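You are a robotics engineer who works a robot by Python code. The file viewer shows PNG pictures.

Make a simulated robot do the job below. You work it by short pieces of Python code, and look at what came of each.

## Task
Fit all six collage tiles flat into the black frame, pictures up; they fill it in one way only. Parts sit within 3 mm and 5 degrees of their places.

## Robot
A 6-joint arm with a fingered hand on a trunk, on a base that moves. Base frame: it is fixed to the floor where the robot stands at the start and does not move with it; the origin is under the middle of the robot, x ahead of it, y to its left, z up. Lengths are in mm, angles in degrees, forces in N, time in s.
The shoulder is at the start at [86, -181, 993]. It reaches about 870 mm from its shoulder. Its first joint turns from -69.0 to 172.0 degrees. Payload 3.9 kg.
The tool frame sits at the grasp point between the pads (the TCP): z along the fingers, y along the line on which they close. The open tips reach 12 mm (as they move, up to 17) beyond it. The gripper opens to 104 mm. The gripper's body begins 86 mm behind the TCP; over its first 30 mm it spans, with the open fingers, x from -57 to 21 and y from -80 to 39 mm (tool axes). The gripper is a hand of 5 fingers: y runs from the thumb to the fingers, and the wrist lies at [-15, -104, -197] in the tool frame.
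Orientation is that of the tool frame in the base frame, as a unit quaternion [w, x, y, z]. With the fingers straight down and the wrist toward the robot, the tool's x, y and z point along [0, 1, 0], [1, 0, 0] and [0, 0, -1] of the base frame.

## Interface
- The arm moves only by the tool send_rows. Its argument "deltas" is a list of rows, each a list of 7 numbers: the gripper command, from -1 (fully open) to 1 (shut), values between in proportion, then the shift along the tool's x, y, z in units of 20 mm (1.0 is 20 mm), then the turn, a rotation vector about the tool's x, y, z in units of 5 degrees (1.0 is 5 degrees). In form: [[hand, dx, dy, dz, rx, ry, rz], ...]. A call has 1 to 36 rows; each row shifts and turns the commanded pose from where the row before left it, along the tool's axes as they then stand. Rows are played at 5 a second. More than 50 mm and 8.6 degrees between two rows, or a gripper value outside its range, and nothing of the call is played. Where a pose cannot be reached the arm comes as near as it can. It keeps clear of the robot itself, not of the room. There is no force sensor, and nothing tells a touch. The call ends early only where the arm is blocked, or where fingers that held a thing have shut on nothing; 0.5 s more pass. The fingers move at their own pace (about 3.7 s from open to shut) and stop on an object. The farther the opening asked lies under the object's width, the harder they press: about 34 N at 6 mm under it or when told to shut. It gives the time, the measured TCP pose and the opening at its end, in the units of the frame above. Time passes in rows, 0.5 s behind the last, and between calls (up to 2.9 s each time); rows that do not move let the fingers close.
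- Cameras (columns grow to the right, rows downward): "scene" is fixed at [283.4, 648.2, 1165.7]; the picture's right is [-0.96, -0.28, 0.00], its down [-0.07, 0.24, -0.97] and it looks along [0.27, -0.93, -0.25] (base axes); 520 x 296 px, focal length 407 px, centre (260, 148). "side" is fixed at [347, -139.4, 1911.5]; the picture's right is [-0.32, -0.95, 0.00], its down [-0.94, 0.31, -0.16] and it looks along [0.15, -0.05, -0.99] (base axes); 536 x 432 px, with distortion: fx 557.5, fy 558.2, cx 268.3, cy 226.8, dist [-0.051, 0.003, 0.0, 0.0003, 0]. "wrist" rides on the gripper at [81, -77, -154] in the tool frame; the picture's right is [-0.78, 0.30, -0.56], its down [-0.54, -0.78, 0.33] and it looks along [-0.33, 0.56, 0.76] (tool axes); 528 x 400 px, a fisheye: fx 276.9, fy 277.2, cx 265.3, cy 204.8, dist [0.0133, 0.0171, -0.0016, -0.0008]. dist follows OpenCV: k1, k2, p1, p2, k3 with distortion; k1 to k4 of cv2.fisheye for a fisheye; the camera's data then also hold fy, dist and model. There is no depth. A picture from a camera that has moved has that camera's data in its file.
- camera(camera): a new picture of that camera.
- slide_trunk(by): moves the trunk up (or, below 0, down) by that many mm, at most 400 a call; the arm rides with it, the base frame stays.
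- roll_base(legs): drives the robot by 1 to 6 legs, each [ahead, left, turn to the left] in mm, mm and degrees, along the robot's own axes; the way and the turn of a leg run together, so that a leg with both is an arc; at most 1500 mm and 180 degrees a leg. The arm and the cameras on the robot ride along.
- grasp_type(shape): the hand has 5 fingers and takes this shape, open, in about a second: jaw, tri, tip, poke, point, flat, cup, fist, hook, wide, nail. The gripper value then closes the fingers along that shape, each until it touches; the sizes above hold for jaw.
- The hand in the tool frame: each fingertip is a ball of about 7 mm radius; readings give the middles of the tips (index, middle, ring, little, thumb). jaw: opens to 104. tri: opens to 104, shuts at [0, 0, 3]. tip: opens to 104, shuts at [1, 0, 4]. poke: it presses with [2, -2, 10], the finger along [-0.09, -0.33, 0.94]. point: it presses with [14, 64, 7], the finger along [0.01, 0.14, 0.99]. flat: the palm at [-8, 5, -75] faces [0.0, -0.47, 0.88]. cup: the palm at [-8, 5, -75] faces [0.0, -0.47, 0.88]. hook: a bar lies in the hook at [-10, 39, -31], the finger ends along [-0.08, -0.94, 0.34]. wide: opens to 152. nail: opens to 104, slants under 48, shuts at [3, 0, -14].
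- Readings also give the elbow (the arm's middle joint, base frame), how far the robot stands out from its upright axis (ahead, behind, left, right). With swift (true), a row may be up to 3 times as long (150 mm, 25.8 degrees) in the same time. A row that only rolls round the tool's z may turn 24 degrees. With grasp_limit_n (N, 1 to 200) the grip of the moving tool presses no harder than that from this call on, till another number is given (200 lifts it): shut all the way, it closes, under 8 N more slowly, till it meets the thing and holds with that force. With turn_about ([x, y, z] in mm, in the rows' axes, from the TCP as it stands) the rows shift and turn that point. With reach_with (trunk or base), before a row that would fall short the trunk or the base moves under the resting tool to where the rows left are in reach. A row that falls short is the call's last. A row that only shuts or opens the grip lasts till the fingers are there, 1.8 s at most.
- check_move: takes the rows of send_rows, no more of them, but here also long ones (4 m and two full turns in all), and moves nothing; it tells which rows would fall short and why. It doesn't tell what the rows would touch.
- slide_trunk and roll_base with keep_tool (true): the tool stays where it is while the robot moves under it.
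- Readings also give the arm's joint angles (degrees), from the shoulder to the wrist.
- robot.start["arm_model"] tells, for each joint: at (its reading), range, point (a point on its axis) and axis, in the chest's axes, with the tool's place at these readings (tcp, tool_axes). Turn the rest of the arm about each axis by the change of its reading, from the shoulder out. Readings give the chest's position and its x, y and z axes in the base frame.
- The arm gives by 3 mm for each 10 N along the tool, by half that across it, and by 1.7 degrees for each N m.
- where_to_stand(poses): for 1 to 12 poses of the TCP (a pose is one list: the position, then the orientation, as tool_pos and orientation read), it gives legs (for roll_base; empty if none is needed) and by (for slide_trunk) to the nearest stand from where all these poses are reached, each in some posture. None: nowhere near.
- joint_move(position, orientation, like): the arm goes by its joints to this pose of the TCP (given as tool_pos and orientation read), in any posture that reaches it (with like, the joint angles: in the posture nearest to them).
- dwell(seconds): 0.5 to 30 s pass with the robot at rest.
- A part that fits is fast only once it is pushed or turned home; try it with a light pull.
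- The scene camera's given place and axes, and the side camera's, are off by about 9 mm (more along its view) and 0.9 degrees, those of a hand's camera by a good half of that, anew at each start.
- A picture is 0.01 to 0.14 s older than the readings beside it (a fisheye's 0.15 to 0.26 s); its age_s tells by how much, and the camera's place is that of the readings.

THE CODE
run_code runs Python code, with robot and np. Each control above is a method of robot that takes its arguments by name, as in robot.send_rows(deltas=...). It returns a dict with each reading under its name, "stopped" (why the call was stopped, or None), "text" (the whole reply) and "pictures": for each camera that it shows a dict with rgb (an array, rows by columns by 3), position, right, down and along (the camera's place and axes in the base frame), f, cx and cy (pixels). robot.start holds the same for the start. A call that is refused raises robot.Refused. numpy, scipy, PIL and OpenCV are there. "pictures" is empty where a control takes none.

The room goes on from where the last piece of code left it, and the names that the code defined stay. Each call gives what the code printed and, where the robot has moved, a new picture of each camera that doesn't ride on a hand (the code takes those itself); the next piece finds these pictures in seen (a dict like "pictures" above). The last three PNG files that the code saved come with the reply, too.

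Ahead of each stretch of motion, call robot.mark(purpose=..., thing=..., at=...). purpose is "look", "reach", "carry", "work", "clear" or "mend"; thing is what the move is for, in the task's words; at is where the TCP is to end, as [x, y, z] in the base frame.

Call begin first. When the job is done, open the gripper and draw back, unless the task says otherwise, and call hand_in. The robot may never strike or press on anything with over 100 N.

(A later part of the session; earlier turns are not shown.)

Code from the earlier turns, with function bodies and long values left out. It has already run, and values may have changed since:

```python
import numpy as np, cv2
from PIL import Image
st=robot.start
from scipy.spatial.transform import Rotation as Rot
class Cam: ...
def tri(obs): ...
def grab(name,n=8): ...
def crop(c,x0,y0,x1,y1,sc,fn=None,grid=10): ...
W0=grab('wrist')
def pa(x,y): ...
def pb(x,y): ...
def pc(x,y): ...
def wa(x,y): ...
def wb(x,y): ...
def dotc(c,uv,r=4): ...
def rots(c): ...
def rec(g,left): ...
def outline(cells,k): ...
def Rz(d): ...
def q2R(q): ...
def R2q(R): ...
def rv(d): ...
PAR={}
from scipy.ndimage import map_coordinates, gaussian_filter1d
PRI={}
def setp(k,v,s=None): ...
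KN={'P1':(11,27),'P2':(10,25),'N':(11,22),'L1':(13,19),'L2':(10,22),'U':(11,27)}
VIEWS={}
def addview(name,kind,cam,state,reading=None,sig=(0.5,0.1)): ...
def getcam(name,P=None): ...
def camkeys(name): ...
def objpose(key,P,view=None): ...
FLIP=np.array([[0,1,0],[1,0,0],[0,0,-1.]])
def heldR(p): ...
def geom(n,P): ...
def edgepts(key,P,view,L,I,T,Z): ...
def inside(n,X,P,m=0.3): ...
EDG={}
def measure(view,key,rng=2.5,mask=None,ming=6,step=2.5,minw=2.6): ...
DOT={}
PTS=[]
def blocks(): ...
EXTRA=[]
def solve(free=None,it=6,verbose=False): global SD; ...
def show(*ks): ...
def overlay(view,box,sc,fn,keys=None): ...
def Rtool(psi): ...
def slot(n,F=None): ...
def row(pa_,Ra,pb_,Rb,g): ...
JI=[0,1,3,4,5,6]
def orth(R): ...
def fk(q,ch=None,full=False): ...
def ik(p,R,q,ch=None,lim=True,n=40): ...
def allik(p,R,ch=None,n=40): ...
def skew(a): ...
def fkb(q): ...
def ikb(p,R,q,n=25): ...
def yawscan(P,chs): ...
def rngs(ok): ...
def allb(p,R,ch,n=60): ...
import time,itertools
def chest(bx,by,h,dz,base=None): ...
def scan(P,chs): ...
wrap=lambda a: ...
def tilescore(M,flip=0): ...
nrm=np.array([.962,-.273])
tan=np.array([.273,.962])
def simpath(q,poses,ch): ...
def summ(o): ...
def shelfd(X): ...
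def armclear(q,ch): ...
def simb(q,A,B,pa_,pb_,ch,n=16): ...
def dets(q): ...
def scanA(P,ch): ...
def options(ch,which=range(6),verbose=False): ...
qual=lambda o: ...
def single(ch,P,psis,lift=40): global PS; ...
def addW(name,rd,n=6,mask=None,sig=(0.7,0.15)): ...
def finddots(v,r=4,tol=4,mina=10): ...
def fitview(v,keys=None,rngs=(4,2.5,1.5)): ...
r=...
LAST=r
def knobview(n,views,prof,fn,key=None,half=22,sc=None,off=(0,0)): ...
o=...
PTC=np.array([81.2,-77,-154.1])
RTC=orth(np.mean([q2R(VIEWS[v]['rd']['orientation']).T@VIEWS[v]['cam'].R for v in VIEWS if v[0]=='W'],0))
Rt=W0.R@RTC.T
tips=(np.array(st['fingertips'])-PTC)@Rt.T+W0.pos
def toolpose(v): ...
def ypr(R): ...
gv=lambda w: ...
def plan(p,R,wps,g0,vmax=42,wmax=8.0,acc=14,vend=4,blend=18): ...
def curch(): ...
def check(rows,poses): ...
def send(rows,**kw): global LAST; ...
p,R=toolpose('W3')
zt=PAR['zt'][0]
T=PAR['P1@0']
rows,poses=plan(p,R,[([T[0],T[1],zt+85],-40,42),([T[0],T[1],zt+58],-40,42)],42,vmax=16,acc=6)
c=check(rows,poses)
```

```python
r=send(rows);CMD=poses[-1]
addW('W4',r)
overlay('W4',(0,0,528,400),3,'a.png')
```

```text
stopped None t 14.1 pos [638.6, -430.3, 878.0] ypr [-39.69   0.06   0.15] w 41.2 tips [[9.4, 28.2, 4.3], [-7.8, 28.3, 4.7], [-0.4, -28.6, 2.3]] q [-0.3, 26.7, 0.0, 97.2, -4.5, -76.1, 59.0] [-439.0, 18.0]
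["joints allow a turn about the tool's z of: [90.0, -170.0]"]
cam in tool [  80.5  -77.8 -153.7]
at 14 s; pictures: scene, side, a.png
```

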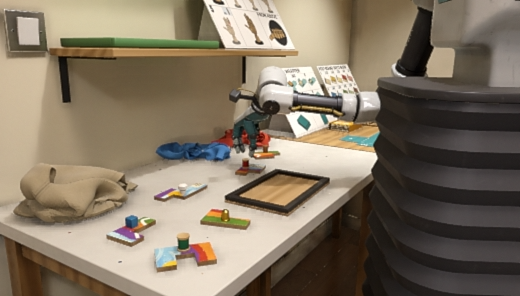

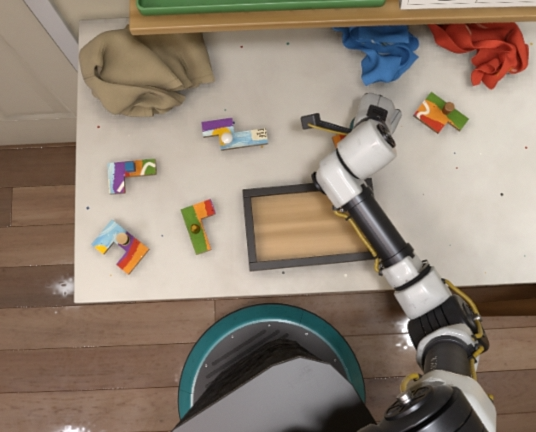

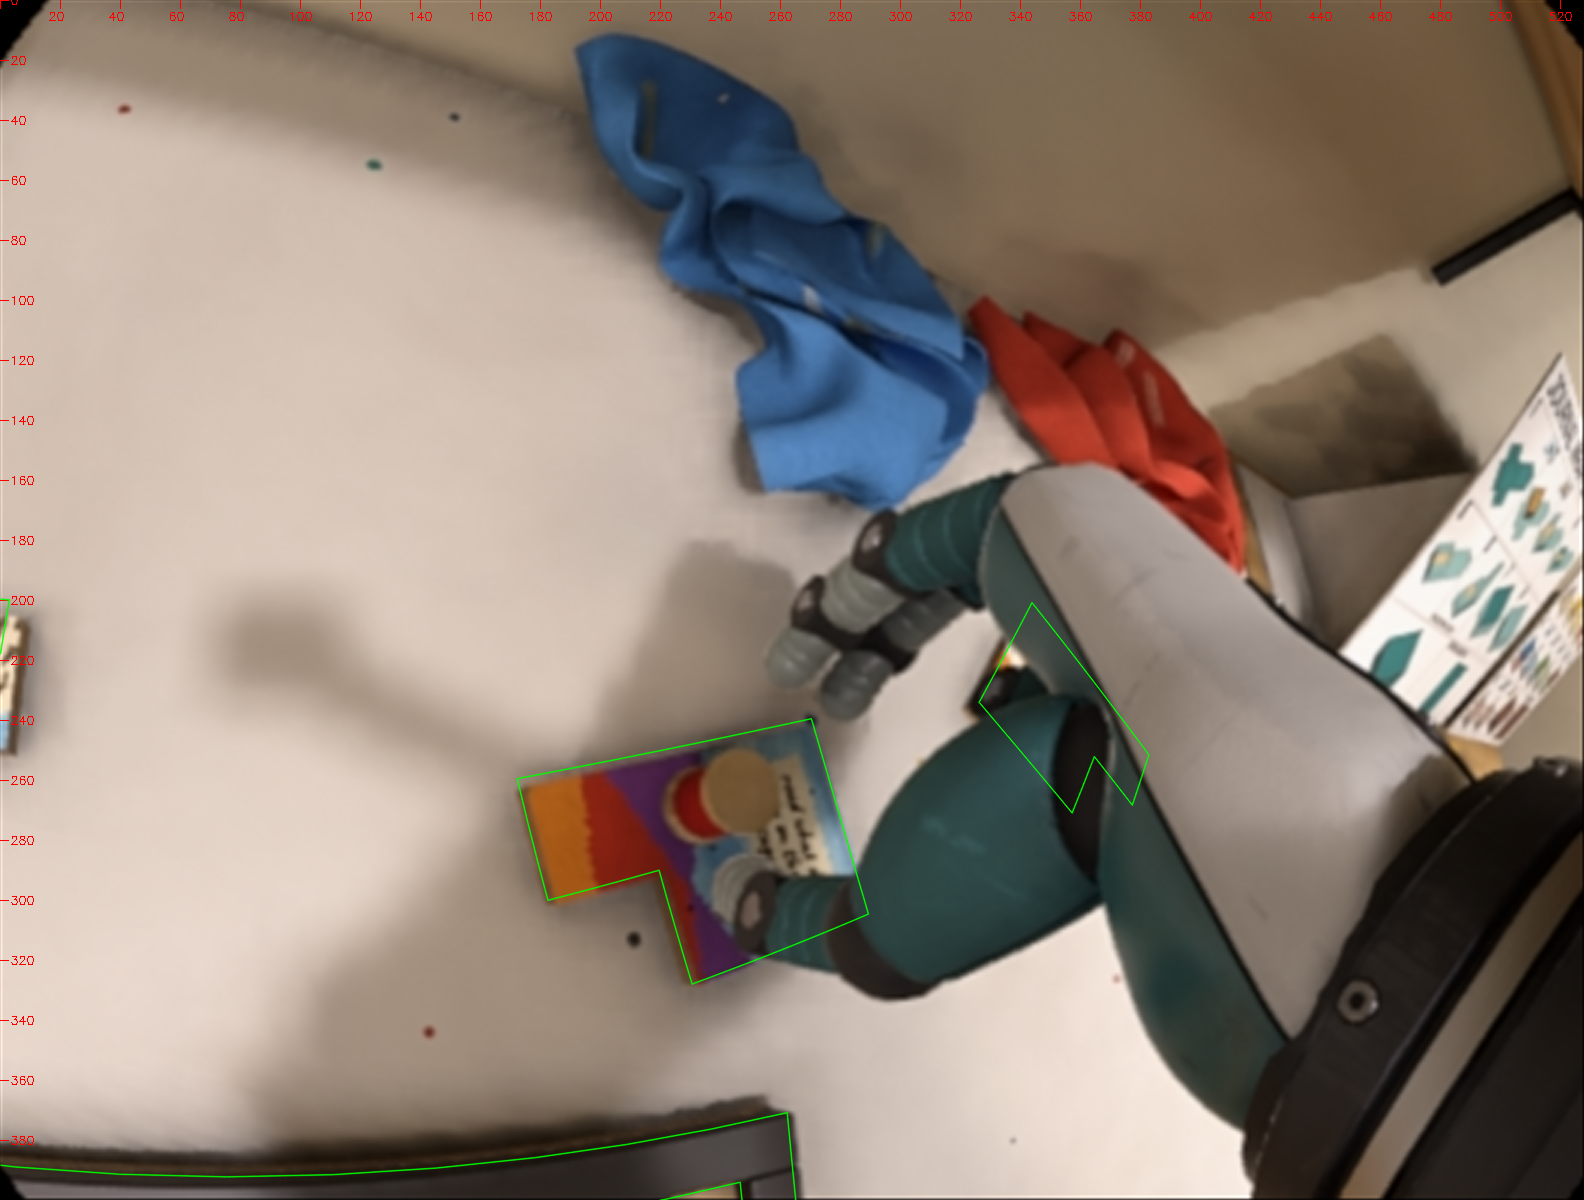

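```python
from scipy.ndimage import gaussian_filter, maximum_filter
def newdots(v,rr,mina):
    c=getcam(v);L=c.img.mean(-1);d=abs(gaussian_filter(L,.8)-gaussian_filter(L,rr*.8));pk=(d==maximum_filter(d,7))&(d>2.5);n=0
    for y,x in zip(*np.where(pk)):
        if not(8<x<L.shape[1]-9 and 8<y<L.shape[0]-9):continue
        p=L[y-rr-1:y+rr+2,x-rr-1:x+rr+2];yy,xx=np.mgrid[-rr-1:rr+2,-rr-1:rr+2];ring=p[np.hypot(xx,yy)>rr-.3]
        col=np.median(c.img[y-rr:y+rr+1,x-rr:x+rr+1].reshape(-1,3),0)
        if ring.std()>3 or ring.mean()<110 or col[2]/col[0]<.72:continue
        u,a=dotc(c,(x,y),rr)
        if a<mina:continue
        X=c.onz(u,PAR['zt'][0])[0]
        if not(430<X[:2]@nrm<1000 and -800<X[:2]@tan<325):continue
        if VIEWS[v].get('mask') is not None and VIEWS[v]['mask'][y,x]:continue
        if any(np.linalg.norm(PAR[k]-X[:2])<8 for k in PAR if k[0]=='d'):continue
        k='d%d'%(1+len([k for k in PAR if k[0]=='d']));setp(k,X[:2]);DOT[v][k]=u;n+=1;print(k,X.round(),u.round(),round(a))
m=np.zeros((432,536),bool);m[245:,425:]=True;m[:36]=True;VIEWS['S0']['mask']=m
newdots('S0',3,14)
def polymask(*polys):
    m=np.zeros((400,528),np.uint8)
    for p in polys: cv2.fillPoly(m,[np.array(p,np.int32)],1)
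    return cv2.dilate(m,np.ones((5,5),np.uint8))>0
BODY=[[335,155],[368,152],[415,192],[495,255],[528,250],[528,400],[414,400],[412,378],[380,352],[365,304],[305,334],[278,326],[283,290],[298,256],[325,238],[322,228],[333,212],[326,200]]
M42=polymask(BODY,[[340,156],[290,168],[262,196],[253,224],[262,232],[272,230],[280,242],[292,236],[330,200]],[[290,290],[262,290],[248,282],[235,290],[243,316],[280,326]])
VIEWS['W4']['mask']=M42
def finddots(v,tol=2,mina=10):
    c=getcam(v);o={};m=VIEWS[v].get('mask')
    for k in [k for k in PAR if k[0]=='d']:
        X=np.array([*PAR[k],PAR['zt'][0]]);u=c.proj(X)[0]
        if not(9<u[0]<c.img.shape[1]-10 and 9<u[1]<c.img.shape[0]-10):continue
        if m is not None and m[int(u[1]),int(u[0])]:continue
        rr=int(np.clip(round(3.0*277/np.linalg.norm(X-c.pos)+2.2),3,7)) if VIEWS[v]['kind']=='W' else 3
        u2,a=dotc(c,u,rr)
        if u2 is None or a<mina or not np.linalg.norm(u2-u)<=tol: continue
        x,y=np.round(u2).astype(int);p=c.img[y-rr:y+rr+1,x-rr:x+rr+1].mean(-1)
        if p.shape!=(2*rr+1,2*rr+1):continue
        yy,xx=np.mgrid[-rr:rr+1,-rr:rr+1];ring=p[abs(np.hypot(xx,yy)-rr)<.6]
        if ring.std()>max(3,0.12*a) or ring.mean()<80: continue
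        o[k]=u2
    DOT[v]=o;return list(o)
print(finddots('W4',5));solve(['vW4']);fitview('W4',None,(3,2,1.5))
for v in('W0','W1','W2','W3'):print(v,finddots(v,2.5))
solve(verbose=True);show('cW','zt','cell','gap','th','Fin','Fw','Fh','biasW','vW2','vW3','vW4','P1@0','F@0')
p,R=toolpose('W4');print(p,ypr(R))
def tipsoverlay(v,box,sc,fn):
    overlay(v,box,sc,fn);o=np.array(Image.open(fn));c=getcam(v);p,R=toolpose(v)
    for i in(0,1,4):
        X=p+R@VIEWS[v]['rd']['fingertips'][i];u=(c.proj(X)[0]-box[:2])*sc;cv2.circle(o,(int(u[0]),int(u[1])),int(7*277/np.linalg.norm(X-c.pos)*sc),(255,255,0),1)
    Image.fromarray(o).save(fn)
tipsoverlay('W4',(150,190,330,340),8,'a.png')
```

```text
d14 [ 510. -753.  821.] [526. 147.] 93
d15 [ 485. -516.  821.] [423. 194.] 27
['d7', 'd8', 'd15']
W0 ['d2', 'd3', 'd4', 'd7', 'd10', 'd11']
W1 ['d2', 'd3', 'd4', 'd5', 'd10', 'd11', 'd12', 'd14']
W2 ['d7', 'd8', 'd10', 'd11', 'd14', 'd15']
W3 ['d7', 'd8', 'd15']
dot-S0:30/0.45 dot-C0:16/0.66 dot-W0:12/0.44 dot-W1:16/0.67 dot-W2:12/0.35 dot-W3:6/0.96 dot-W4:6/0.42 S0-P1@0:21/0.43 S0-P2@0:26/0.20 S0-N@0:33/0.41 S0-L1@0:20/0.44 S0-L2@0:29/0.29 S0-U@0:35/0.58 S0-F@0:245/0.31 C0-P1@0:13/0.59 C0-P2@0:5/0.38 C0-N@0:36/0.41 C0-L1@0:49/0.25 C0-L2@0:43/0.27 C0-U@0:52/0.28 C0-F@0:105/0.39 W0-P1@0:39/0.34 W0-N@0:45/0.21 W0-L1@0:8/0.64 W0-L2@0:21/0.18 W0-U@0:35/0.32 W0-F@0:231/0.30 W1-F@0:156/0.18 W1-P1@0:10/0.91 W1-P2@0:10/0.40 W1-N@0:11/0.16 W1-L1@0:5/0.51 W1-L2@0:11/0.30 W1-U@0:9/0.70 W2-F@0:311/0.37 W2-P1@0:74/0.46 W2-P2@0:65/0.52 W3-F@0:114/0.29 W3-P1@0:59/0.35 W3-P2@0:17/0.72 W3-N@0:14/0.75 W4-P1@0:101/0.38 W4-F@0:7/0.59 W4-N@0:20/0.40 pts-C0:4/0.45 pts-W0:6/0.57
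cW [ 0.24 -1.64 -1.85 -0.07  0.25  0.65] +- [0.63 0.7  1.19 0.1  0.08 0.12]
zt [819.86] +- [0.97]
cell [32.03] +- [0.07]
gap [0.35] +- [0.06]
th [8.7] +- [0.12]
Fin [112.18  64.1 ] +- [0.18 0.11]
Fw [16.49] +- [0.08]
Fh [ 7.83 15.66] +- [0.19 0.17]
biasW [-0.25] +- [0.03]
vW2 [-0.49  1.13  0.64 -0.04  0.07 -0.06] +- [0.49 0.52 0.44 0.08 0.08 0.07]
vW3 [ 0.8  -0.15  0.87  0.05 -0.04 -0.07] +- [0.61 0.63 0.5  0.1  0.09 0.08]
vW4 [-0.05 -1.29 -2.04  0.05  0.08  0.42] +- [0.55 0.52 0.52 0.1  0.1  0.08]
P1@0 [ 637.66 -430.41 -180.14] +- [0.81 0.96 0.15]
F@0 [ 498.42 -283.25 -103.27] +- [0.85 0.86 0.13]
[ 637.95295222 -429.05421899  879.45005682] [-40.02   0.1    0.04]
at 14 s; pictures: a.png
```

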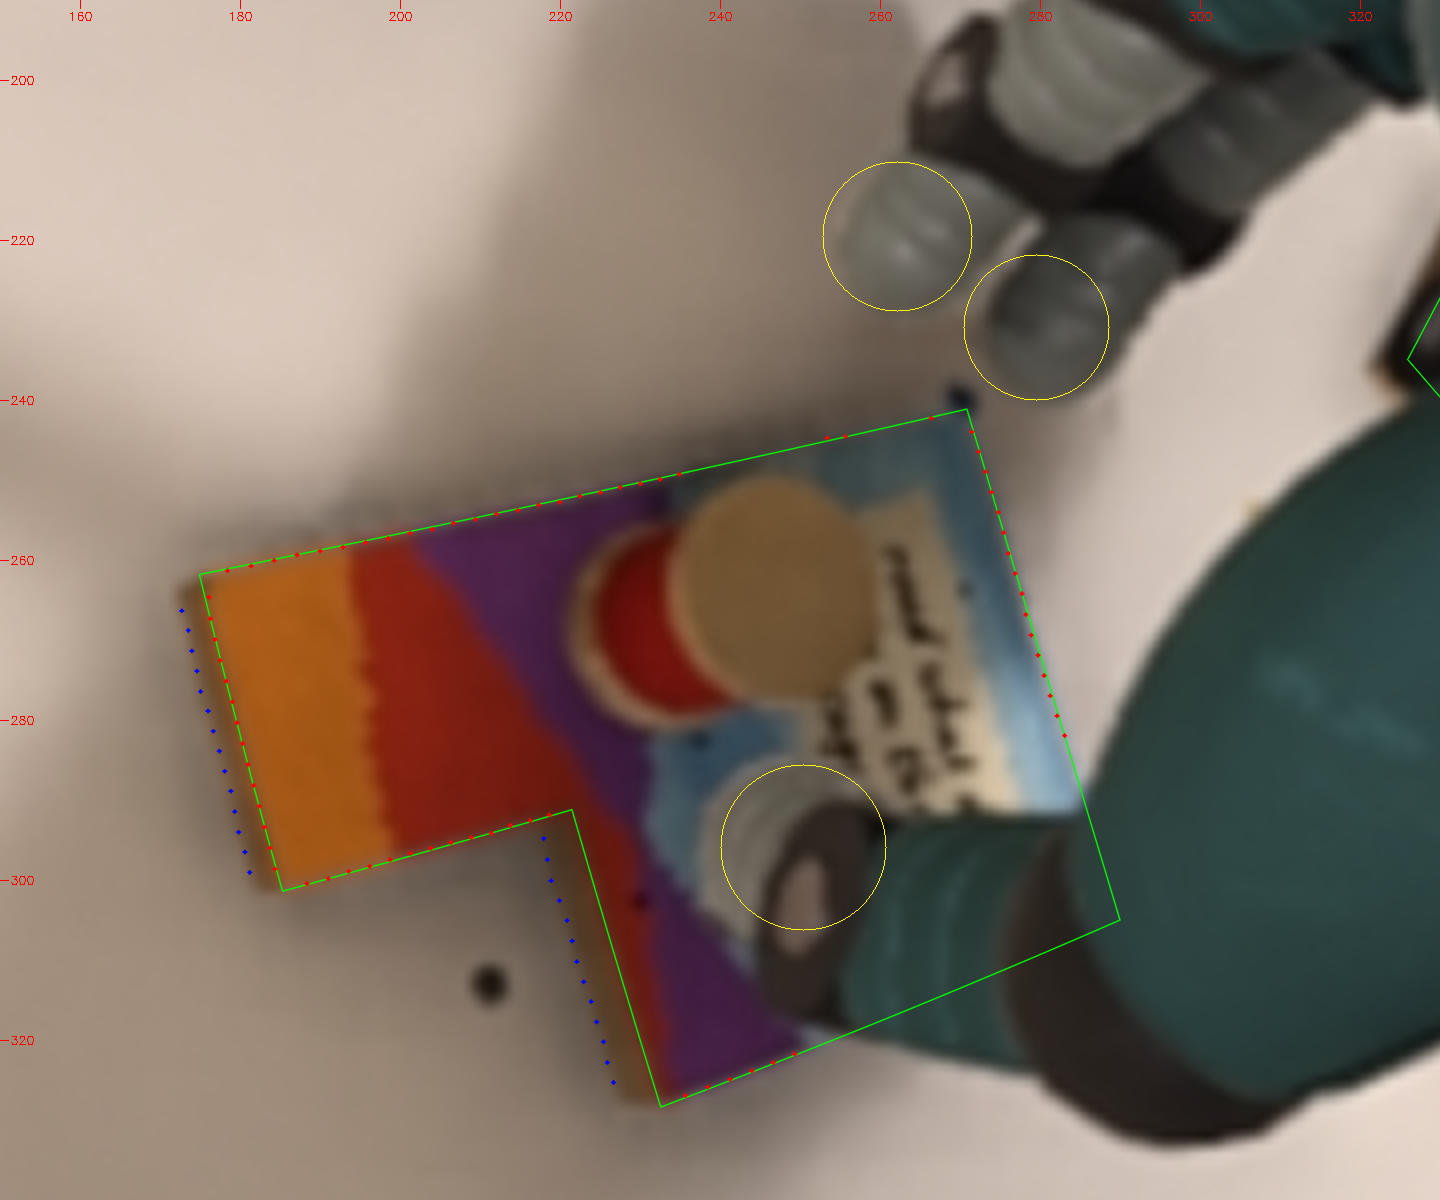

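```python
for v in('W3','W4'):
    c=getcam(v);print(v,{k:c.proj([*PAR[k],PAR['zt'][0]])[0].round(1).tolist() for k in PAR if k[0]=='d'})
print(getcam('S0').onz([[241.5,46.7],[287.7,43.7]],PAR['zt'][0]),PAR['d13'])
print(getcam('W3').onz([[56.5,78],[122.7,92],[143.8,76],[362.5,338]],PAR['zt'][0]),PAR['d12'])
print(getcam('W4').onz([[41.3,36.3],[124.5,55],[151.3,39]],PAR['zt'][0]))
c=getcam('W4');print(c.img[50:61,119:131].mean(-1).round())
print(c.img[307:319,205:218].mean(-1).round())
```

```text
W3 {'d1': [68.2, 492.2], 'd2': [-140.6, 379.3], 'd3': [-210.6, 285.1], 'd4': [-185.9, 415.1], 'd5': [-167.7, 150.0], 'd6': [180.1, 487.9], 'd7': [137.3, 308.6], 'd8': [187.1, 288.8], 'd9': [-10.7, 162.9], 'd10': [325.5, 310.0], 'd11': [323.0, 290.2], 'd12': [362.2, 337.8], 'd13': [122.5, 91.9], 'd14': [375.9, 283.2], 'd15': [290.8, 350.7]}
W4 {'d1': [64.1, 572.1], 'd2': [-195.3, 416.8], 'd3': [-259.5, 292.4], 'd4': [-222.8, 445.6], 'd5': [-218.3, 129.7], 'd6': [206.6, 557.3], 'd7': [142.7, 343.8], 'd8': [211.2, 313.0], 'd9': [-55.7, 138.7], 'd10': [372.4, 326.6], 'd11': [369.3, 303.0], 'd12': [407.1, 354.8], 'd13': [124.8, 54.7], 'd14': [417.8, 290.9], 'd15': [337.4, 380.2]}
[[ 900.39124652 -272.08211385  819.85573351]
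 [ 875.88433702 -366.00402302  819.85573351]] [ 877.45399773 -365.64682799]
[[ 901.21569507 -272.04904318  819.85573351]
 [ 877.36512236 -365.98154781  819.85573351]
 [ 911.36009108 -399.46943477  819.85573351]
 [ 433.30834586 -669.16337065  819.85573351]] [ 434.14263256 -668.46567815]
[[ 901.30170573 -271.21473357  819.85573351]
 [ 876.93983534 -365.34370971  819.85573351]
 [ 911.24449927 -398.55590832  819.85573351]]
[[149. 149. 146. 147. 146. 144. 143. 142. 140. 139. 138. 137.]
 [152. 151. 151. 150. 150. 147. 147. 147. 145. 144. 143. 141.]
 [156. 155. 154. 155. 152. 151. 150. 150. 151. 149. 147. 146.]
 [158. 158. 158. 154. 140. 130. 130. 140. 152. 154. 152. 150.]
 [162. 162. 158. 137. 104.  90.  94. 112. 141. 155. 155. 153.]
 [165. 165. 160. 135.  99.  78.  75.  89. 124. 154. 158. 156.]
 [169. 168. 167. 154. 130. 108. 103. 111. 135. 158. 161. 158.]
 [171. 171. 172. 169. 162. 156. 154. 154. 159. 164. 163. 161.]
 [174. 174. 174. 174. 174. 172. 171. 169. 169. 167. 165. 164.]
 [177. 176. 176. 175. 175. 174. 174. 173. 171. 170. 168. 167.]
 [179. 178. 178. 178. 177. 177. 176. 175. 174. 172. 171. 170.]]
[[104. 103. 103. 102. 101. 100. 100. 100.  98.  96.  93.  90.  88.]
 [106. 105. 105. 103. 103. 103. 102. 102. 100.  98.  96.  93.  91.]
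 [109. 108. 107. 106. 106. 105. 104. 104. 103. 102.  99.  97.  94.]
 [111. 110. 109. 109. 108. 102.  97.  97. 102. 105. 102.  99.  96.]
 [114. 113. 112. 110.  97.  72.  57.  65.  86. 104. 104. 101.  98.]
 [115. 114. 114. 109.  81.  47.  29.  37.  68. 101. 106. 103.  99.]
 [117. 116. 116. 109.  74.  39.  25.  29.  58.  98. 106. 103. 100.]
 [117. 117. 117. 112.  86.  54.  34.  37.  64.  98. 107. 105. 102.]
 [118. 117. 117. 116. 105.  80.  61.  67.  87. 105. 108. 105. 102.]
 [120. 119. 119. 119. 116. 105.  94.  98. 108. 112. 109. 106. 103.]
 [123. 122. 120. 120. 120. 118. 116. 115. 116. 114. 110. 107. 105.]
 [124. 123. 123. 121. 121. 121. 120. 118. 117. 114. 111. 109. 107.]]
at 14 s; pictures: none, as the robot has not moved
```

```python
def dotc2(c,uv,r):
    uv=np.array(uv,float);yy,xx=np.mgrid[-r:r+1,-r:r+1];h=np.hypot(xx,yy);ring=(h>r-1)&(h<r+.6);A=np.stack([xx*0+1,xx,yy],-1).astype(float)
    for it in range(3):
        x,y=np.round(uv).astype(int)
        if x-r<0 or y-r<0 or x+r>=c.img.shape[1] or y+r>=c.img.shape[0]: return None,0,0,0
        p=c.img[y-r:y+r+1,x-r:x+r+1]@np.array([.3,.59,.11]);k=np.linalg.lstsq(A[ring],p[ring],rcond=None)[0];e=p-A@k
        d=abs(e)*(h<=r-1);w=np.clip(d-.25*d.max(),0,None);uv=np.array([x+(w*xx).sum()/w.sum(),y+(w*yy).sum()/w.sum()])
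    return uv,d.max(),e[ring].std(),k[0]
def finddots(v,tol=2,mina=10):
    c=getcam(v);o={};m=VIEWS[v].get('mask')
    for k in [k for k in PAR if k[0]=='d']:
        X=np.array([*PAR[k],PAR['zt'][0]]);u=c.proj(X)[0]
        if not(5<u[0]<c.img.shape[1]-6 and 5<u[1]<c.img.shape[0]-6):continue
        if m is not None and m[int(u[1]),int(u[0])]:continue
        rr=int(np.clip(round(3.0*277/np.linalg.norm(X-c.pos)+2.2),3,7)) if VIEWS[v]['kind']=='W' else 3
        u2,a,s,b=dotc2(c,u,rr)
        if u2 is None or a<mina or not np.linalg.norm(u2-u)<=tol or s>max(1.5,.07*a) or b<70: continue
        o[k]=u2
    DOT[v]=o;return list(o)
setp('d16',[901.2,-271.8]);setp('d17',[911.3,-399])
for u,k in(([30,246.5],'d18'),([265.5,247.7],'d19')): setp(k,getcam('W3').onz(u,PAR['zt'][0])[0][:2])
setp('d20',getcam('W2').onz([260.3,261.3],PAR['zt'][0])[0][:2])
for v in VIEWS: print(v,finddots(v,2.5))
for v in('W0','W1','W2','W3','W4'):PRI['v'+v]=(np.zeros(6),np.array([.9]*3+[.2]*3))
PTS.append(('W4',(np.array(VIEWS['W4']['rd']['fingertips'])[:2]-PTC)@(VIEWS['W4']['cam'].R@RTC.T).T+VIEWS['W4']['cam'].pos,np.array([[263.3,220.3],[281.3,231.2]]),1.0))
# fingertips tie only the mount, not the view's own noise
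TIPOBS=[t for t in PTS if t[0][0]=='W'];PTS[:]=[t for t in PTS if t[0][0]!='W']
def tipres(P):
    out=[]
    for v,X,U,s in TIPOBS:
        P2=dict(P);P2['v'+v]=np.zeros(6);out.append((getcam(v,P2).proj(X)-U).ravel()/s)
    return np.concatenate(out)
EXTRA[:]=[(['cW'],tipres,True,('tips',))]
solve();show('cW','zt','cell','gap','th','Fin','Fw','Fh','biasW','vW2','vW3','vW4','P1@0','F@0')
p,R=toolpose('W4');print(p,ypr(R))
zt=PAR['zt'][0];T=PAR['P1@0'];psi=-40
tg=np.array([T[0],T[1],zt+8.5+16])-Rtool(psi)@[.7,1.3,0];print(tg)
rows,poses=plan(p,R,[(tg,psi,36)],42,vmax=14,acc=6)
robot.mark(purpose='reach',thing='collage tile with the red spool',at=tg.tolist())
Z=[0]*6
r=send(rows+[[1]+Z,[1]+Z],grasp_limit_n=15)
addW('W5',r,sig=(.9,.2));overlay('W5',(100,140,400,400),5,'a.png')
```

```text
S0 ['d1', 'd2', 'd3', 'd4', 'd5', 'd6', 'd7', 'd8', 'd9', 'd10', 'd11', 'd12', 'd13', 'd14', 'd15', 'd16', 'd19', 'd20']
C0 ['d2', 'd4', 'd5', 'd12', 'd15']
W0 ['d1', 'd2', 'd3', 'd4', 'd5', 'd6', 'd7', 'd8', 'd10', 'd11', 'd17', 'd20']
W1 ['d2', 'd3', 'd5', 'd10', 'd11', 'd12', 'd14', 'd17']
W2 ['d6', 'd7', 'd8', 'd10', 'd11', 'd13', 'd14', 'd15', 'd20']
W3 ['d7', 'd8', 'd13', 'd15', 'd16', 'd17', 'd19']
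W4 ['d7', 'd8', 'd13', 'd15', 'd16', 'd17']
cW [-0.28 -1.38 -1.31  0.04  0.23  0.62] +- [0.53 0.58 1.33 0.12 0.1  0.13]
zt [819.12] +- [1.07]
cell [32.04] +- [0.08]
gap [0.35] +- [0.06]
th [8.73] +- [0.12]
Fin [112.14  64.13] +- [0.19 0.12]
Fw [16.49] +- [0.08]
Fh [ 7.82 15.67] +- [0.17 0.17]
biasW [-0.25] +- [0.03]
vW2 [-0.26  1.56  0.75 -0.02  0.03 -0.03] +- [0.53 0.58 0.51 0.09 0.1  0.09]
vW3 [ 0.71 -0.16  0.51  0.03 -0.05 -0.1 ] +- [0.58 0.59 0.52 0.1  0.1  0.09]
vW4 [-0.29 -1.63 -2.25 -0.05  0.13  0.46] +- [0.62 0.56 0.58 0.1  0.11 0.09]
P1@0 [ 638.05 -430.17 -180.1 ] +- [0.74 1.06 0.16]
F@0 [ 498.48 -283.17 -103.18] +- [0.77 1.   0.14]
[ 637.93538831 -428.80018189  879.59680948] [-40.12   0.09   0.09]
[ 636.60569877 -429.86743213  843.62400561]
stopped None t 17.5 pos [636.2, -430.6, 842.2] ypr [-39.69   0.06   0.15] w 10.3 tips [[9.0, 10.8, 3.5], [-9.2, 9.6, 3.5], [1.4, -16.4, 3.0]] q [-0.6, 24.2, 0.0, 91.1, -7.2, -69.6, 59.6] [-439.0, 18.0]
["joints allow a turn about the tool's z of: [120.0, -150.0]"]
cam in tool [  82.1  -77.1 -153.1]
at 17 s; pictures: scene, side, a.png
```

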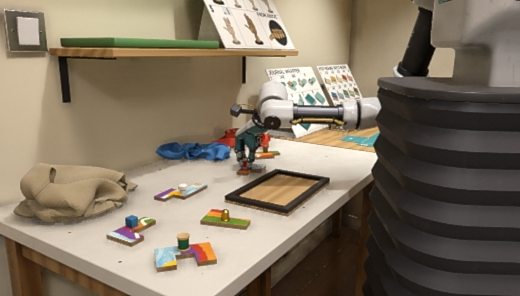

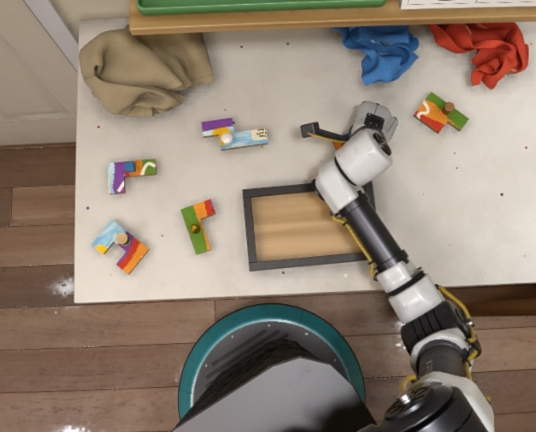

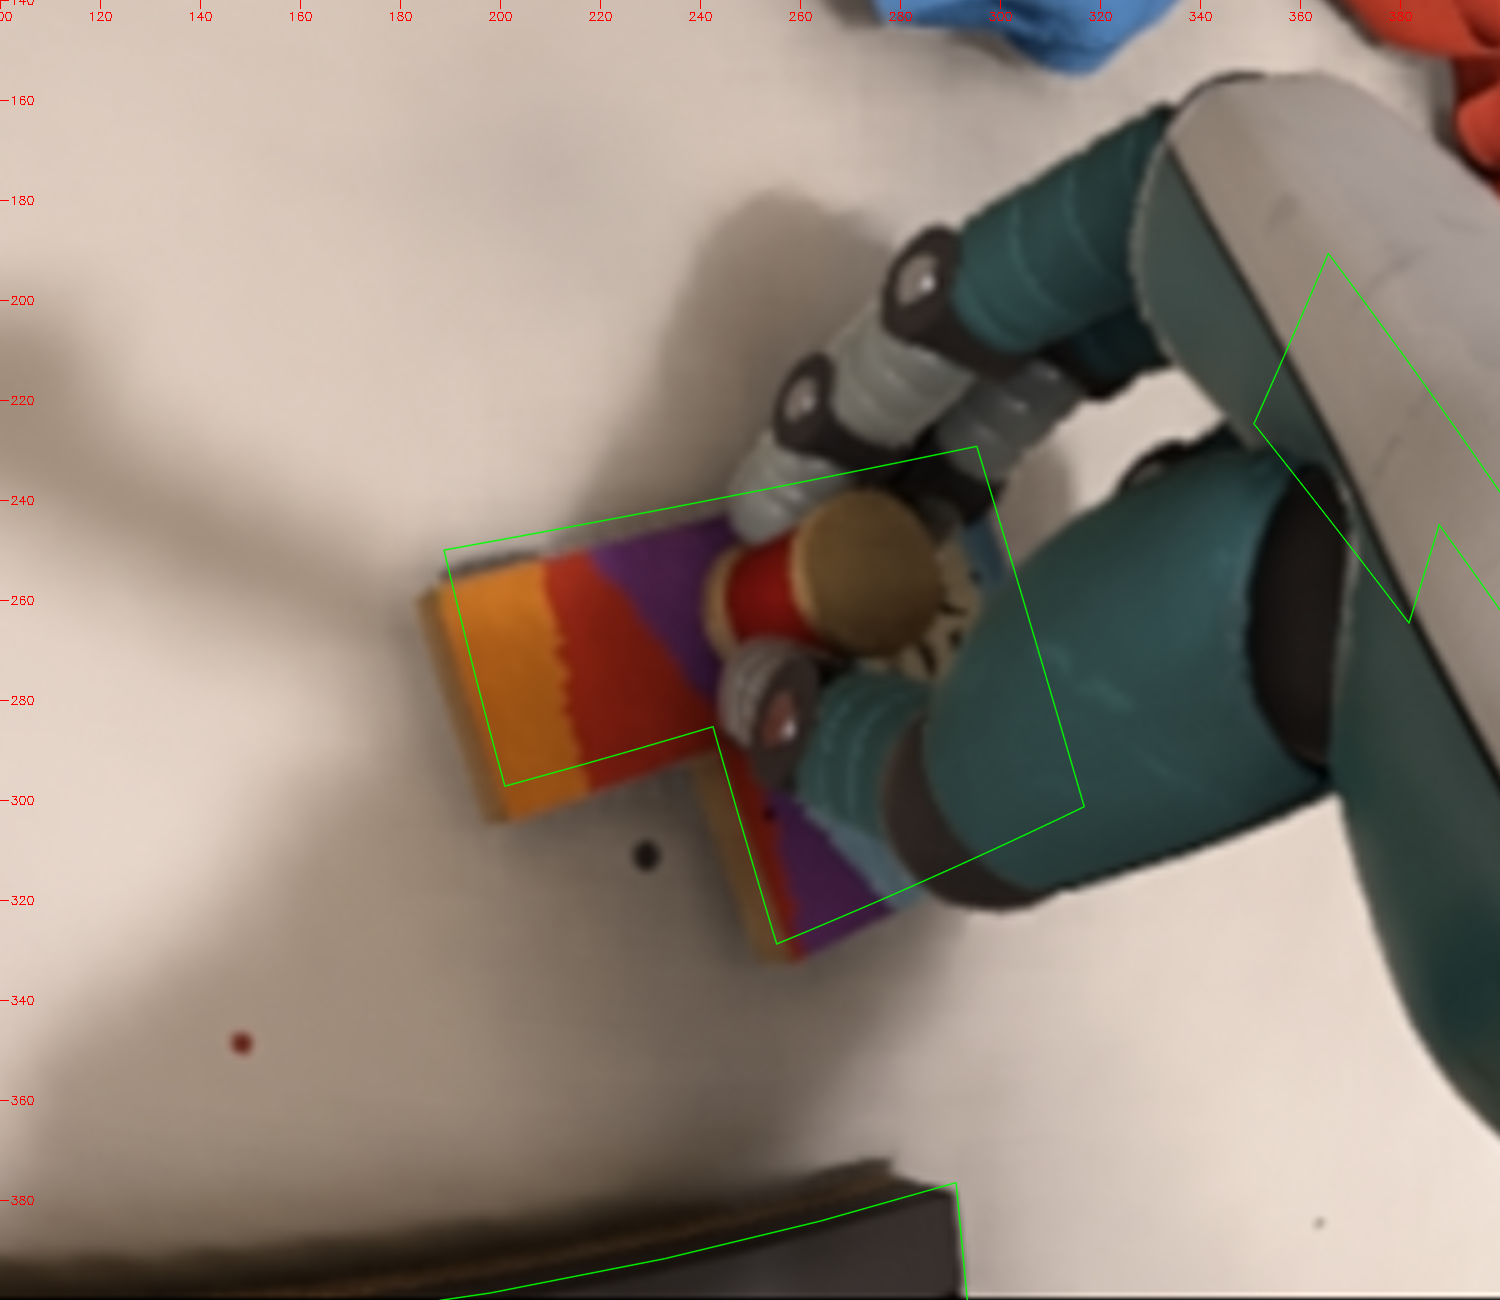

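```python
MH=polymask(BODY,[[335,158],[286,183],[256,212],[244,240],[250,250],[300,248],[330,215]],[[300,258],[284,274],[256,266],[244,272],[243,285],[254,298],[276,312],[292,322],[330,300]])
VIEWS['W5']['mask']=MH
def tohand(v,Rw,tw):
    p,R=toolpose(v);M=FLIP.T@R.T@Rw;yaw=np.degrees(np.arctan2(M[1,0]-M[0,1],M[0,0]+M[1,1]));tl=np.degrees(Rot.from_matrix(M@Rz(-yaw)).as_rotvec())
    return np.r_[R.T@(tw-p),tl[:2],yaw]
def coarse(v,key,span=(5,5,4),steps=(11,11,9),idx=None):
    """grid search of x,y,yaw on image gradient along the top outline"""
    c=getcam(v);n=key.split('@')[0];V,z0,z1=geom(n,PAR)[0];im=gaussian_filter(c.img,(.7,.7,0));gy,gx=np.gradient(im,axis=(0,1));m=VIEWS[v]['mask']
    Q=np.concatenate([np.linspace(V[i-1],V[i],int(np.linalg.norm(V[i]-V[i-1])/2))[1:-1] for i in range(len(V))]);D=np.concatenate([np.tile((V[i]-V[i-1])/np.linalg.norm(V[i]-V[i-1]),(int(np.linalg.norm(V[i]-V[i-1])/2)-2,1)) for i in range(len(V))])
    x0=PAR[key].copy();best=(-1,None);idx=idx or [0,1,len(x0)-1]
    for d in itertools.product(*[np.linspace(-s,s,k) for s,k in zip(span,steps)]):
        P=dict(PAR);x=x0.copy();x[idx]+=d;P[key]=x;R,t=objpose(key,P,v)
        u=c.proj(np.c_[Q,np.full(len(Q),z1)]@R.T+t);tg=c.proj(np.c_[Q+D,np.full(len(Q),z1)]@R.T+t)-u;tg/=np.linalg.norm(tg,axis=1,keepdims=True)
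        xi=np.clip(u[:,0].round().astype(int),0,im.shape[1]-1);yi=np.clip(u[:,1].round().astype(int),0,im.shape[0]-1)
        g=np.linalg.norm(gx[yi,xi]*tg[:,1:2]-gy[yi,xi]*tg[:,0:1],axis=1);s=(np.minimum(g,20)*(~m[yi,xi] if m is not None else 1)).sum()
        if s>best[0]:best=(s,x)
    PAR[key]=best[1];return best[1]-x0
print(finddots('W5',5));solve(['vW5']);print(finddots('W5',2));measure('W5','F@0',2);solve(['vW5'],verbose=True);show('vW5')
setp('P1@1',PAR['P1@0']);VIEWS['W5']['state']['P1']='P1@1'
print(coarse('W5','P1@1'))
for rg in(2,1.5):measure('W5','P1@1',rg,ming=4);solve(['P1@1'],verbose=True)
show('P1@1');h=tohand('W5',*objpose('P1@1',PAR));print('flat',h.round(2))
overlay('W5',(160,200,340,350),8,'a.png')
EDG.pop(('W5','P1@1'));setp('P1@h0',h,[5,5,2,3,3,5]);VIEWS['W5']['state']['P1']='P1@h0'
for rg in(2,1.5):measure('W5','P1@h0',rg,ming=4);solve(['P1@h0'],verbose=True)
show('P1@h0');tipsoverlay('W5',(160,200,340,350),8,'b.png')
p,R=toolpose('W5');print(p,ypr(R))
```

```text
['d7', 'd8', 'd13', 'd15', 'd17']
['d7', 'd8', 'd13', 'd15', 'd17']
dot-W5:10/0.34 W5-F@0:43/0.30
vW5 [0.29 0.67 0.76 0.11 0.05 0.05] +- [0.32 0.3  0.1  0.07 0.09 0.02]
[-3.  4.  2.]
W5-P1@1:55/0.86
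W5-P1@1:62/0.81
P1@1 [ 635.39 -424.63 -177.33] +- [0.08 0.09 0.15]
flat [   4.24   -4.6    21.66    0.13   -0.04 -137.66]
W5-P1@h0:62/0.55
W5-P1@h0:66/0.60
P1@h0 [   4.41   -5.11   21.53   -0.26    1.61 -137.86] +- [0.17 0.12 0.35 0.46 0.43 0.14]
[ 636.26192274 -430.79478647  840.79345345] [-39.68  -0.08   0.11]
at 17 s; pictures: a.png, b.png
```

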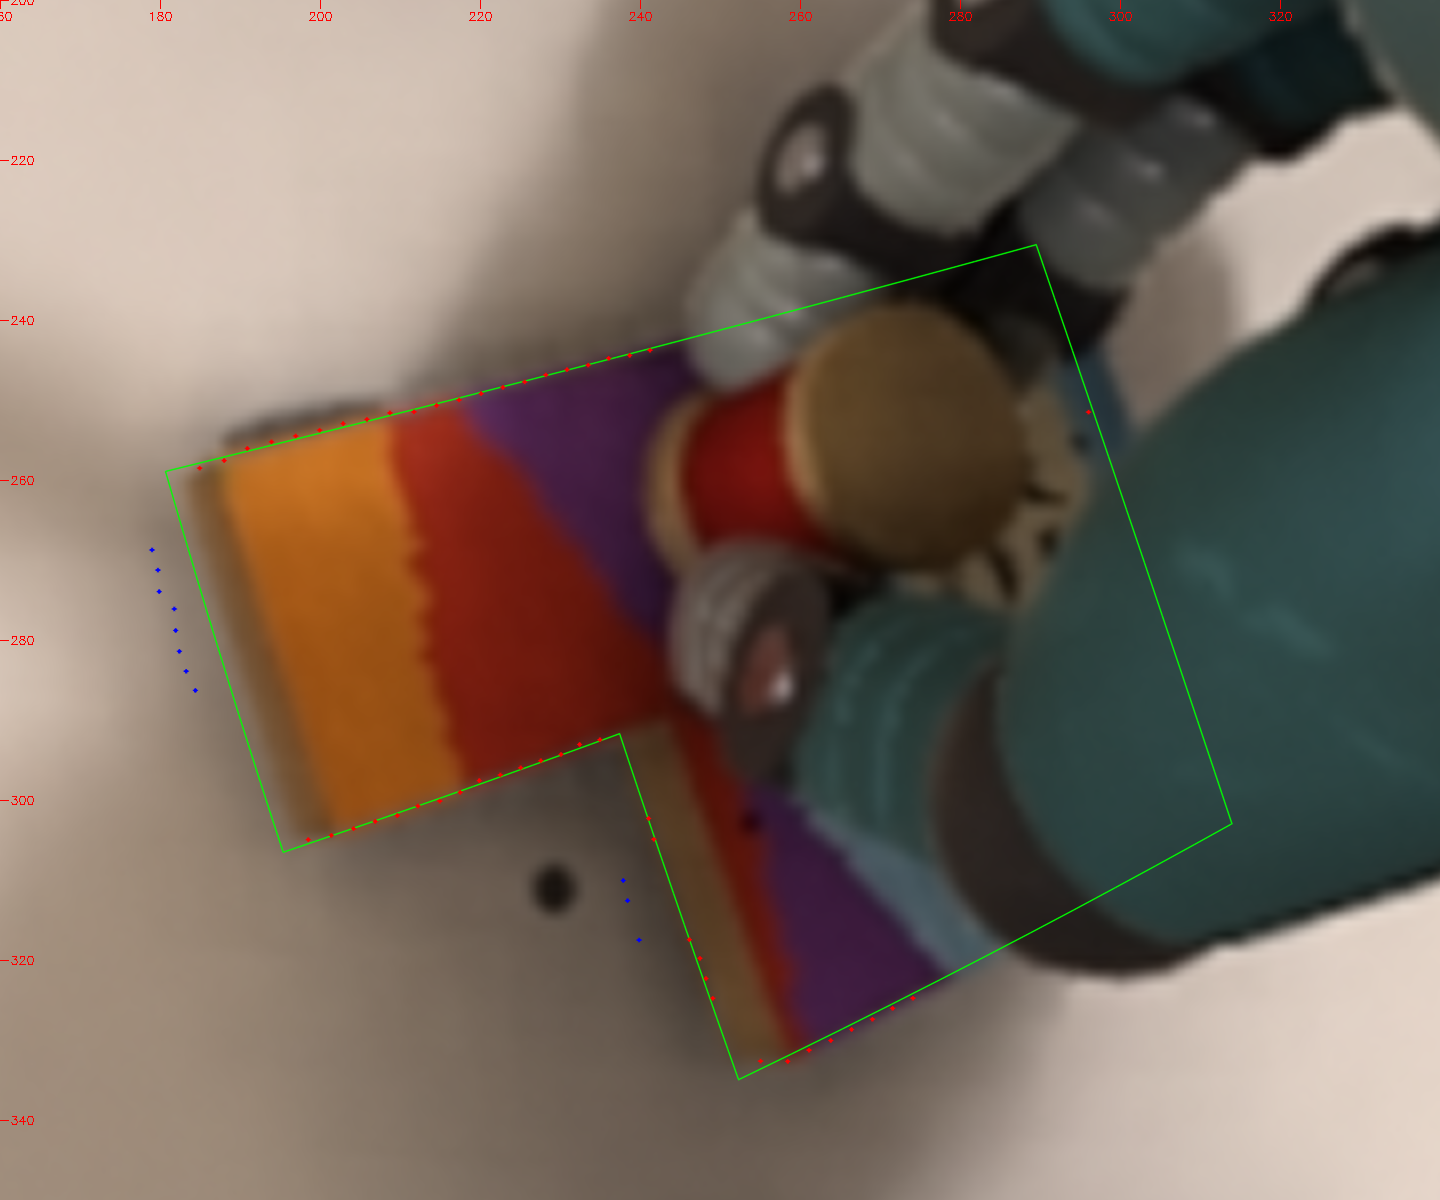

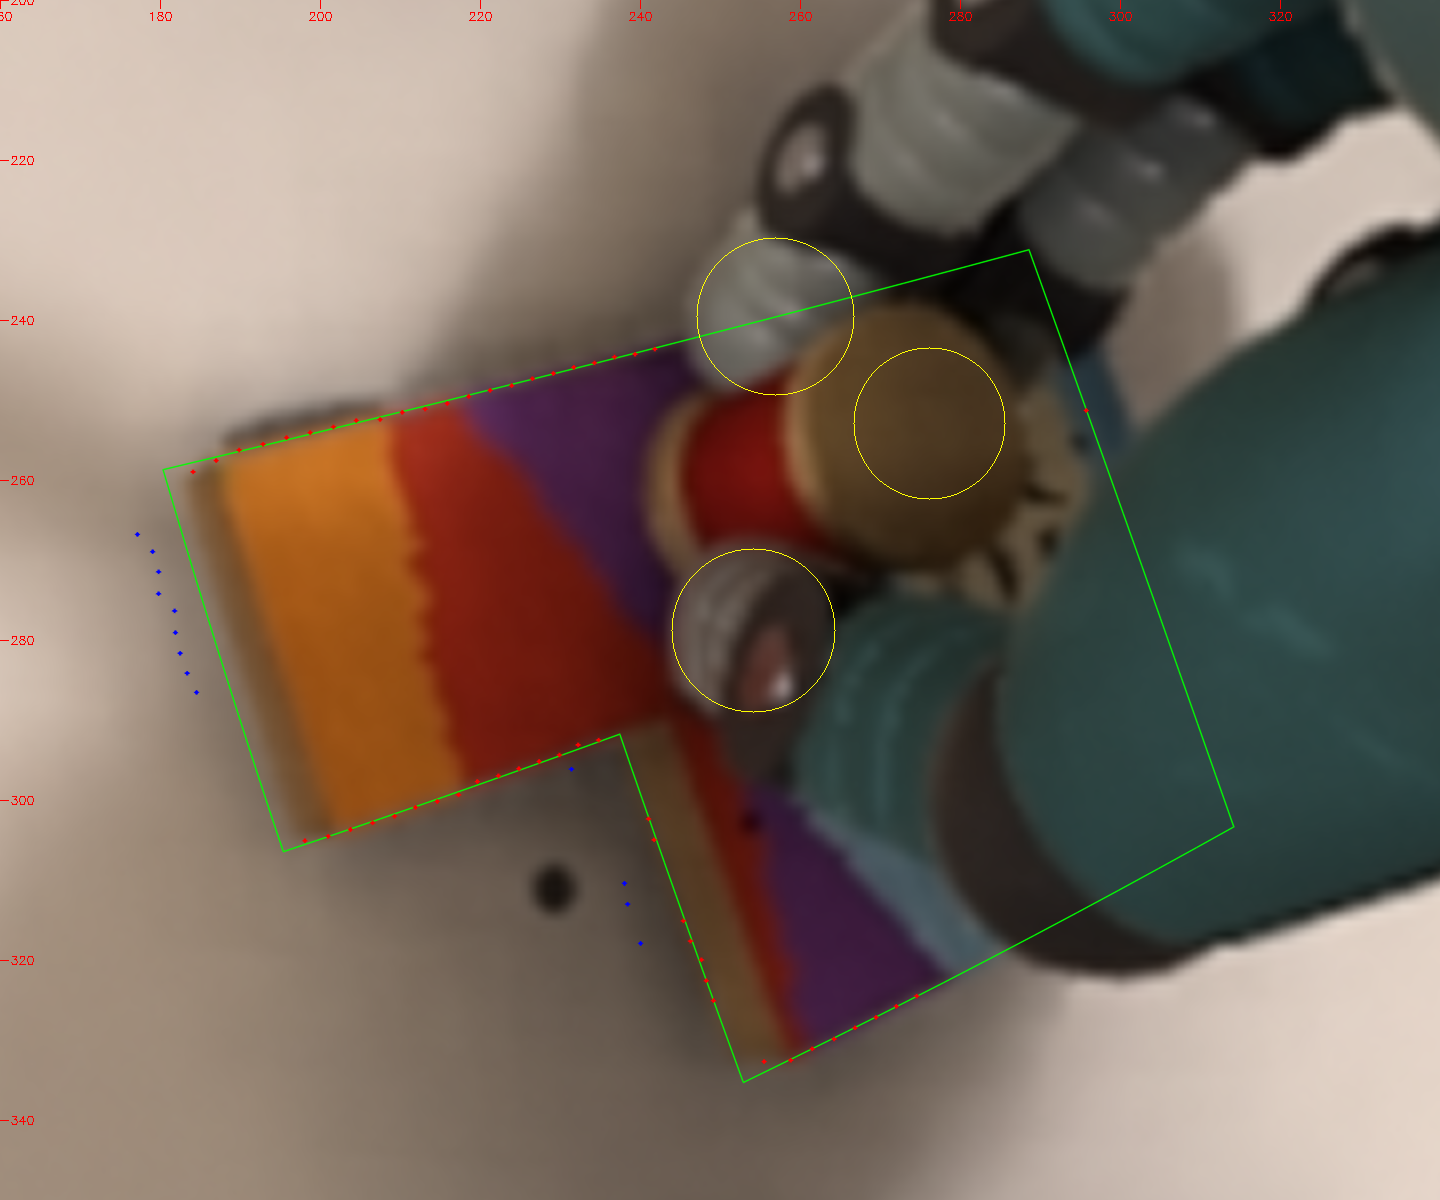

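```python
def knobxy(rd):
    T=np.array(rd['fingertips'])[[0,1,4],:2];A=2*(T[1:]-T[0]);b=(T[1:]**2).sum(1)-(T[0]**2).sum();c=np.linalg.solve(A,b);return c,np.linalg.norm(T[0]-c)
print(knobxy(LAST))
def coarse(v,key,span=(2,2,4),steps=(9,9,9),idx=None):
    c=getcam(v);n=key.split('@')[0];V,z0,z1=geom(n,PAR)[0];im=gaussian_filter(c.img,(.7,.7,0));gy,gx=np.gradient(im,axis=(0,1));m=VIEWS[v]['mask']
    R,t=objpose(key,PAR,v);Q=[];D=[];cl=(c.pos-t)@R
    for i in range(len(V)):
        d=V[i]-V[i-1];L=np.linalg.norm(d);d=d/L;q=np.linspace(V[i-1],V[i],int(L/2))[1:-1]
        for z in [z1]+([z0] if (cl[:2]-V[i])@[d[1],-d[0]]>40 else []): Q.append(np.c_[q,np.full(len(q),z)]);D.append(np.tile([*d,0],(len(q),1)))
    Q=np.concatenate(Q);D=np.concatenate(D);u=c.proj(Q@R.T+t).round().astype(int);k=(u[:,0]>0)&(u[:,0]<527)&(u[:,1]>0)&(u[:,1]<399);k[k]=~cv2.dilate(m.astype(np.uint8),np.ones((7,7),np.uint8)).astype(bool)[u[k,1],u[k,0]];Q,D=Q[k],D[k]
    x0=PAR[key].copy();best=(-1,None);idx=idx or [0,1,len(x0)-1]
    for d in itertools.product(*[np.linspace(-s,s,k) for s,k in zip(span,steps)]):
        P=dict(PAR);x=x0.copy();x[idx]+=d;P[key]=x;R,t=objpose(key,P,v)
        u=c.proj(Q@R.T+t);tg=c.proj((Q+D)@R.T+t)-u;tg/=np.linalg.norm(tg,axis=1,keepdims=True)
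        xi=np.clip(u[:,0].round().astype(int),0,im.shape[1]-1);yi=np.clip(u[:,1].round().astype(int),0,im.shape[0]-1)
        g=np.linalg.norm(gx[yi,xi]*tg[:,1:2]-gy[yi,xi]*tg[:,0:1],axis=1);s=np.minimum(g,25).sum()
        if s>best[0]:best=(s,x)
    PAR[key]=best[1];return best[1]-x0
def measure(view,key,rng=2.5,mask=None,ming=5,step=2.5,minw=2.6):
    c=getcam(view);n=key.split('@')[0];R,t=objpose(key,PAR,view);rows=[]
    for l,(V,z0,z1) in enumerate(geom(n,PAR)):
        for i in range(len(V)):
            A,B=V[i],V[(i+1)%len(V)];d=(B-A)/np.linalg.norm(B-A);nw=R@np.array([d[1],-d[0],0])
            mid=R@np.r_[(A+B)/2,z1]+t;vis=(c.pos-mid)@nw>0
            uv=c.proj([R@np.r_[A,z1]+t,R@np.r_[B,z1]+t,mid,R@np.r_[(A+B)/2,z0]+t,mid+R@np.r_[d,0]]);ln=np.linalg.norm(uv[1]-uv[0])
            tg=uv[4]-uv[2];tg/=np.linalg.norm(tg);dd=uv[3]-uv[2];wd=abs(tg[0]*dd[1]-tg[1]*dd[0])
            if n=='F': zs=[1] if not vis else ([0] if l==1 else [])
            else: zs=[1] if (not vis or wd<0.25) else ([0,1] if wd>minw else [])
            k=int((min(ln,600)-5)/step)
            if k<1: continue
            for z in zs:
                for tt in np.linspace(3/ln,1-3/ln,k): rows.append((l,i,tt,z,vis))
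    if not rows: EDG.pop((view,key),None);return 0
    rows=np.array(rows);L,I,T,Z,VS=rows[:,0].astype(int),rows[:,1].astype(int),rows[:,2],rows[:,3].astype(int),rows[:,4]>0
    X=edgepts(key,PAR,view,L,I,T,Z);uv=c.proj(X);tg=c.proj(edgepts(key,PAR,view,L,I,T+1e-3,Z))-uv
    tg/=np.linalg.norm(tg,axis=1,keepdims=True);nm=np.c_[-tg[:,1],tg[:,0]]
    H,W=c.img.shape[:2];ok=(uv[:,0]>5)&(uv[:,0]<W-6)&(uv[:,1]>5)&(uv[:,1]<H-6)&(np.hypot(uv[:,0]-W/2,uv[:,1]-H/2)<305)
    uc=np.clip(uv,0,[W-1,H-1]);dist=np.linalg.norm(X-c.pos,axis=1)
    for n2,k2 in VIEWS[view]['state'].items():
        R2,t2=objpose(k2,PAR,view)
        for o in ((0,) if k2==key else (-2,0,2.5)):
            dr=c.ray(uc+o*nm);Q=c.pos+dr[:,None]*(dist[:,None]-np.arange(1 if k2==key else -1,160,1.0)[None])[...,None]
            ok&=~inside(n2,(Q-t2)@R2,PAR,0.3 if k2==key else 0.01).any(1)
    mask=VIEWS[view].get('mask') if mask is None else mask
    if mask is not None: ok&=~mask[uc[:,1].round().astype(int),uc[:,0].round().astype(int)]
    s=np.arange(-rng-1,rng+1.01,0.1);prof=0
    for a in(-1,0,1):
        q=uc[:,None]+a*tg[:,None]+nm[:,None]*s[None,:,None]
        prof=prof+np.stack([map_coordinates(c.img[...,ch].astype(float),[q[...,1],q[...,0]],order=3,mode='nearest') for ch in range(3)],-1)/3
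    g=gaussian_filter1d(prof,4,axis=1,order=1,mode='nearest')*10
    gl=g@np.array([.3,.59,.11]);gm=np.sqrt(gl**2+0.3*((g-gl[...,None])**2).sum(-1))
    pk=np.zeros_like(gm,bool);pk[:,1:-1]=(gm[:,1:-1]>=gm[:,:-2])&(gm[:,1:-1]>gm[:,2:]);pk&=abs(s)[None]<=rng
    if n=='F': pk&=gl>0
    elif '@h' not in key:
        pk&=~((VS&(Z==1))[:,None]&(gl>.7*gm));pk&=~((VS&(Z==0))[:,None]&(gl<0))
    sc=gm*pk*np.exp(-0.5*(s/rng)**2);j=sc.argmax(1);ar=np.arange(len(j));ok&=(sc[ar,j]>0)&(gm[ar,j]>ming)
    if ok.sum()==0: EDG.pop((view,key),None);return 0
    EDG[(view,key)]=dict(L=L[ok],I=I[ok],T=T[ok],Z=Z[ok],uv=(uv+nm*s[j][:,None])[ok],nm=nm[ok],sg=np.tanh(gl[ar,j]/40)[ok])
    return ok.sum()
EDG.pop(('W5','P1@h0'));p,R=toolpose('W5');PAR['P1@1'][:2]=(p+R@np.r_[knobxy(LAST)[0],0])[:2];VIEWS['W5']['state']['P1']='P1@1'
print(coarse('W5','P1@1'))
for rg in(2,1.5):measure('W5','P1@1',rg,ming=4);solve(['P1@1'],verbose=True)
show('P1@1');h=tohand('W5',*objpose('P1@1',PAR));print('flat',h.round(2))
overlay('W5',(160,200,340,350),8,'a.png');k1=knobview('P1',['W5'],[(10.5,0),(10.5,26)],None)
EDG.pop(('W5','P1@1'));setp('P1@h0',h,[5,5,2,3,3,5]);VIEWS['W5']['state']['P1']='P1@h0'
for rg in(2,1.5):measure('W5','P1@h0',rg,ming=4);solve(['P1@h0'],verbose=True)
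show('P1@h0');tipsoverlay('W5',(160,200,340,350),8,'b.png');k2=knobview('P1',['W5','W4'],[(10.5,0),(10.5,26)],None)
Image.fromarray(np.concatenate([k1,k2],1)).save('c.png')
```

```text
(array([ 0.673757  , -1.53531446]), np.float64(14.882415974883585))
[0. 0. 0.]
W5-P1@1:74/0.61
W5-P1@1:74/0.60
P1@1 [ 635.53 -429.13 -177.45] +- [0.1  0.05 0.18]
flat [   0.86   -1.6    21.67    0.13   -0.04 -137.78]
W5-P1@h0:102/0.31
W5-P1@h0:102/0.33
P1@h0 [   1.08   -2.11   21.43   -0.54    2.33 -137.73] +- [0.17 0.13 0.4  0.32 0.53 0.15]
at 17 s; pictures: a.png, b.png, c.png
```

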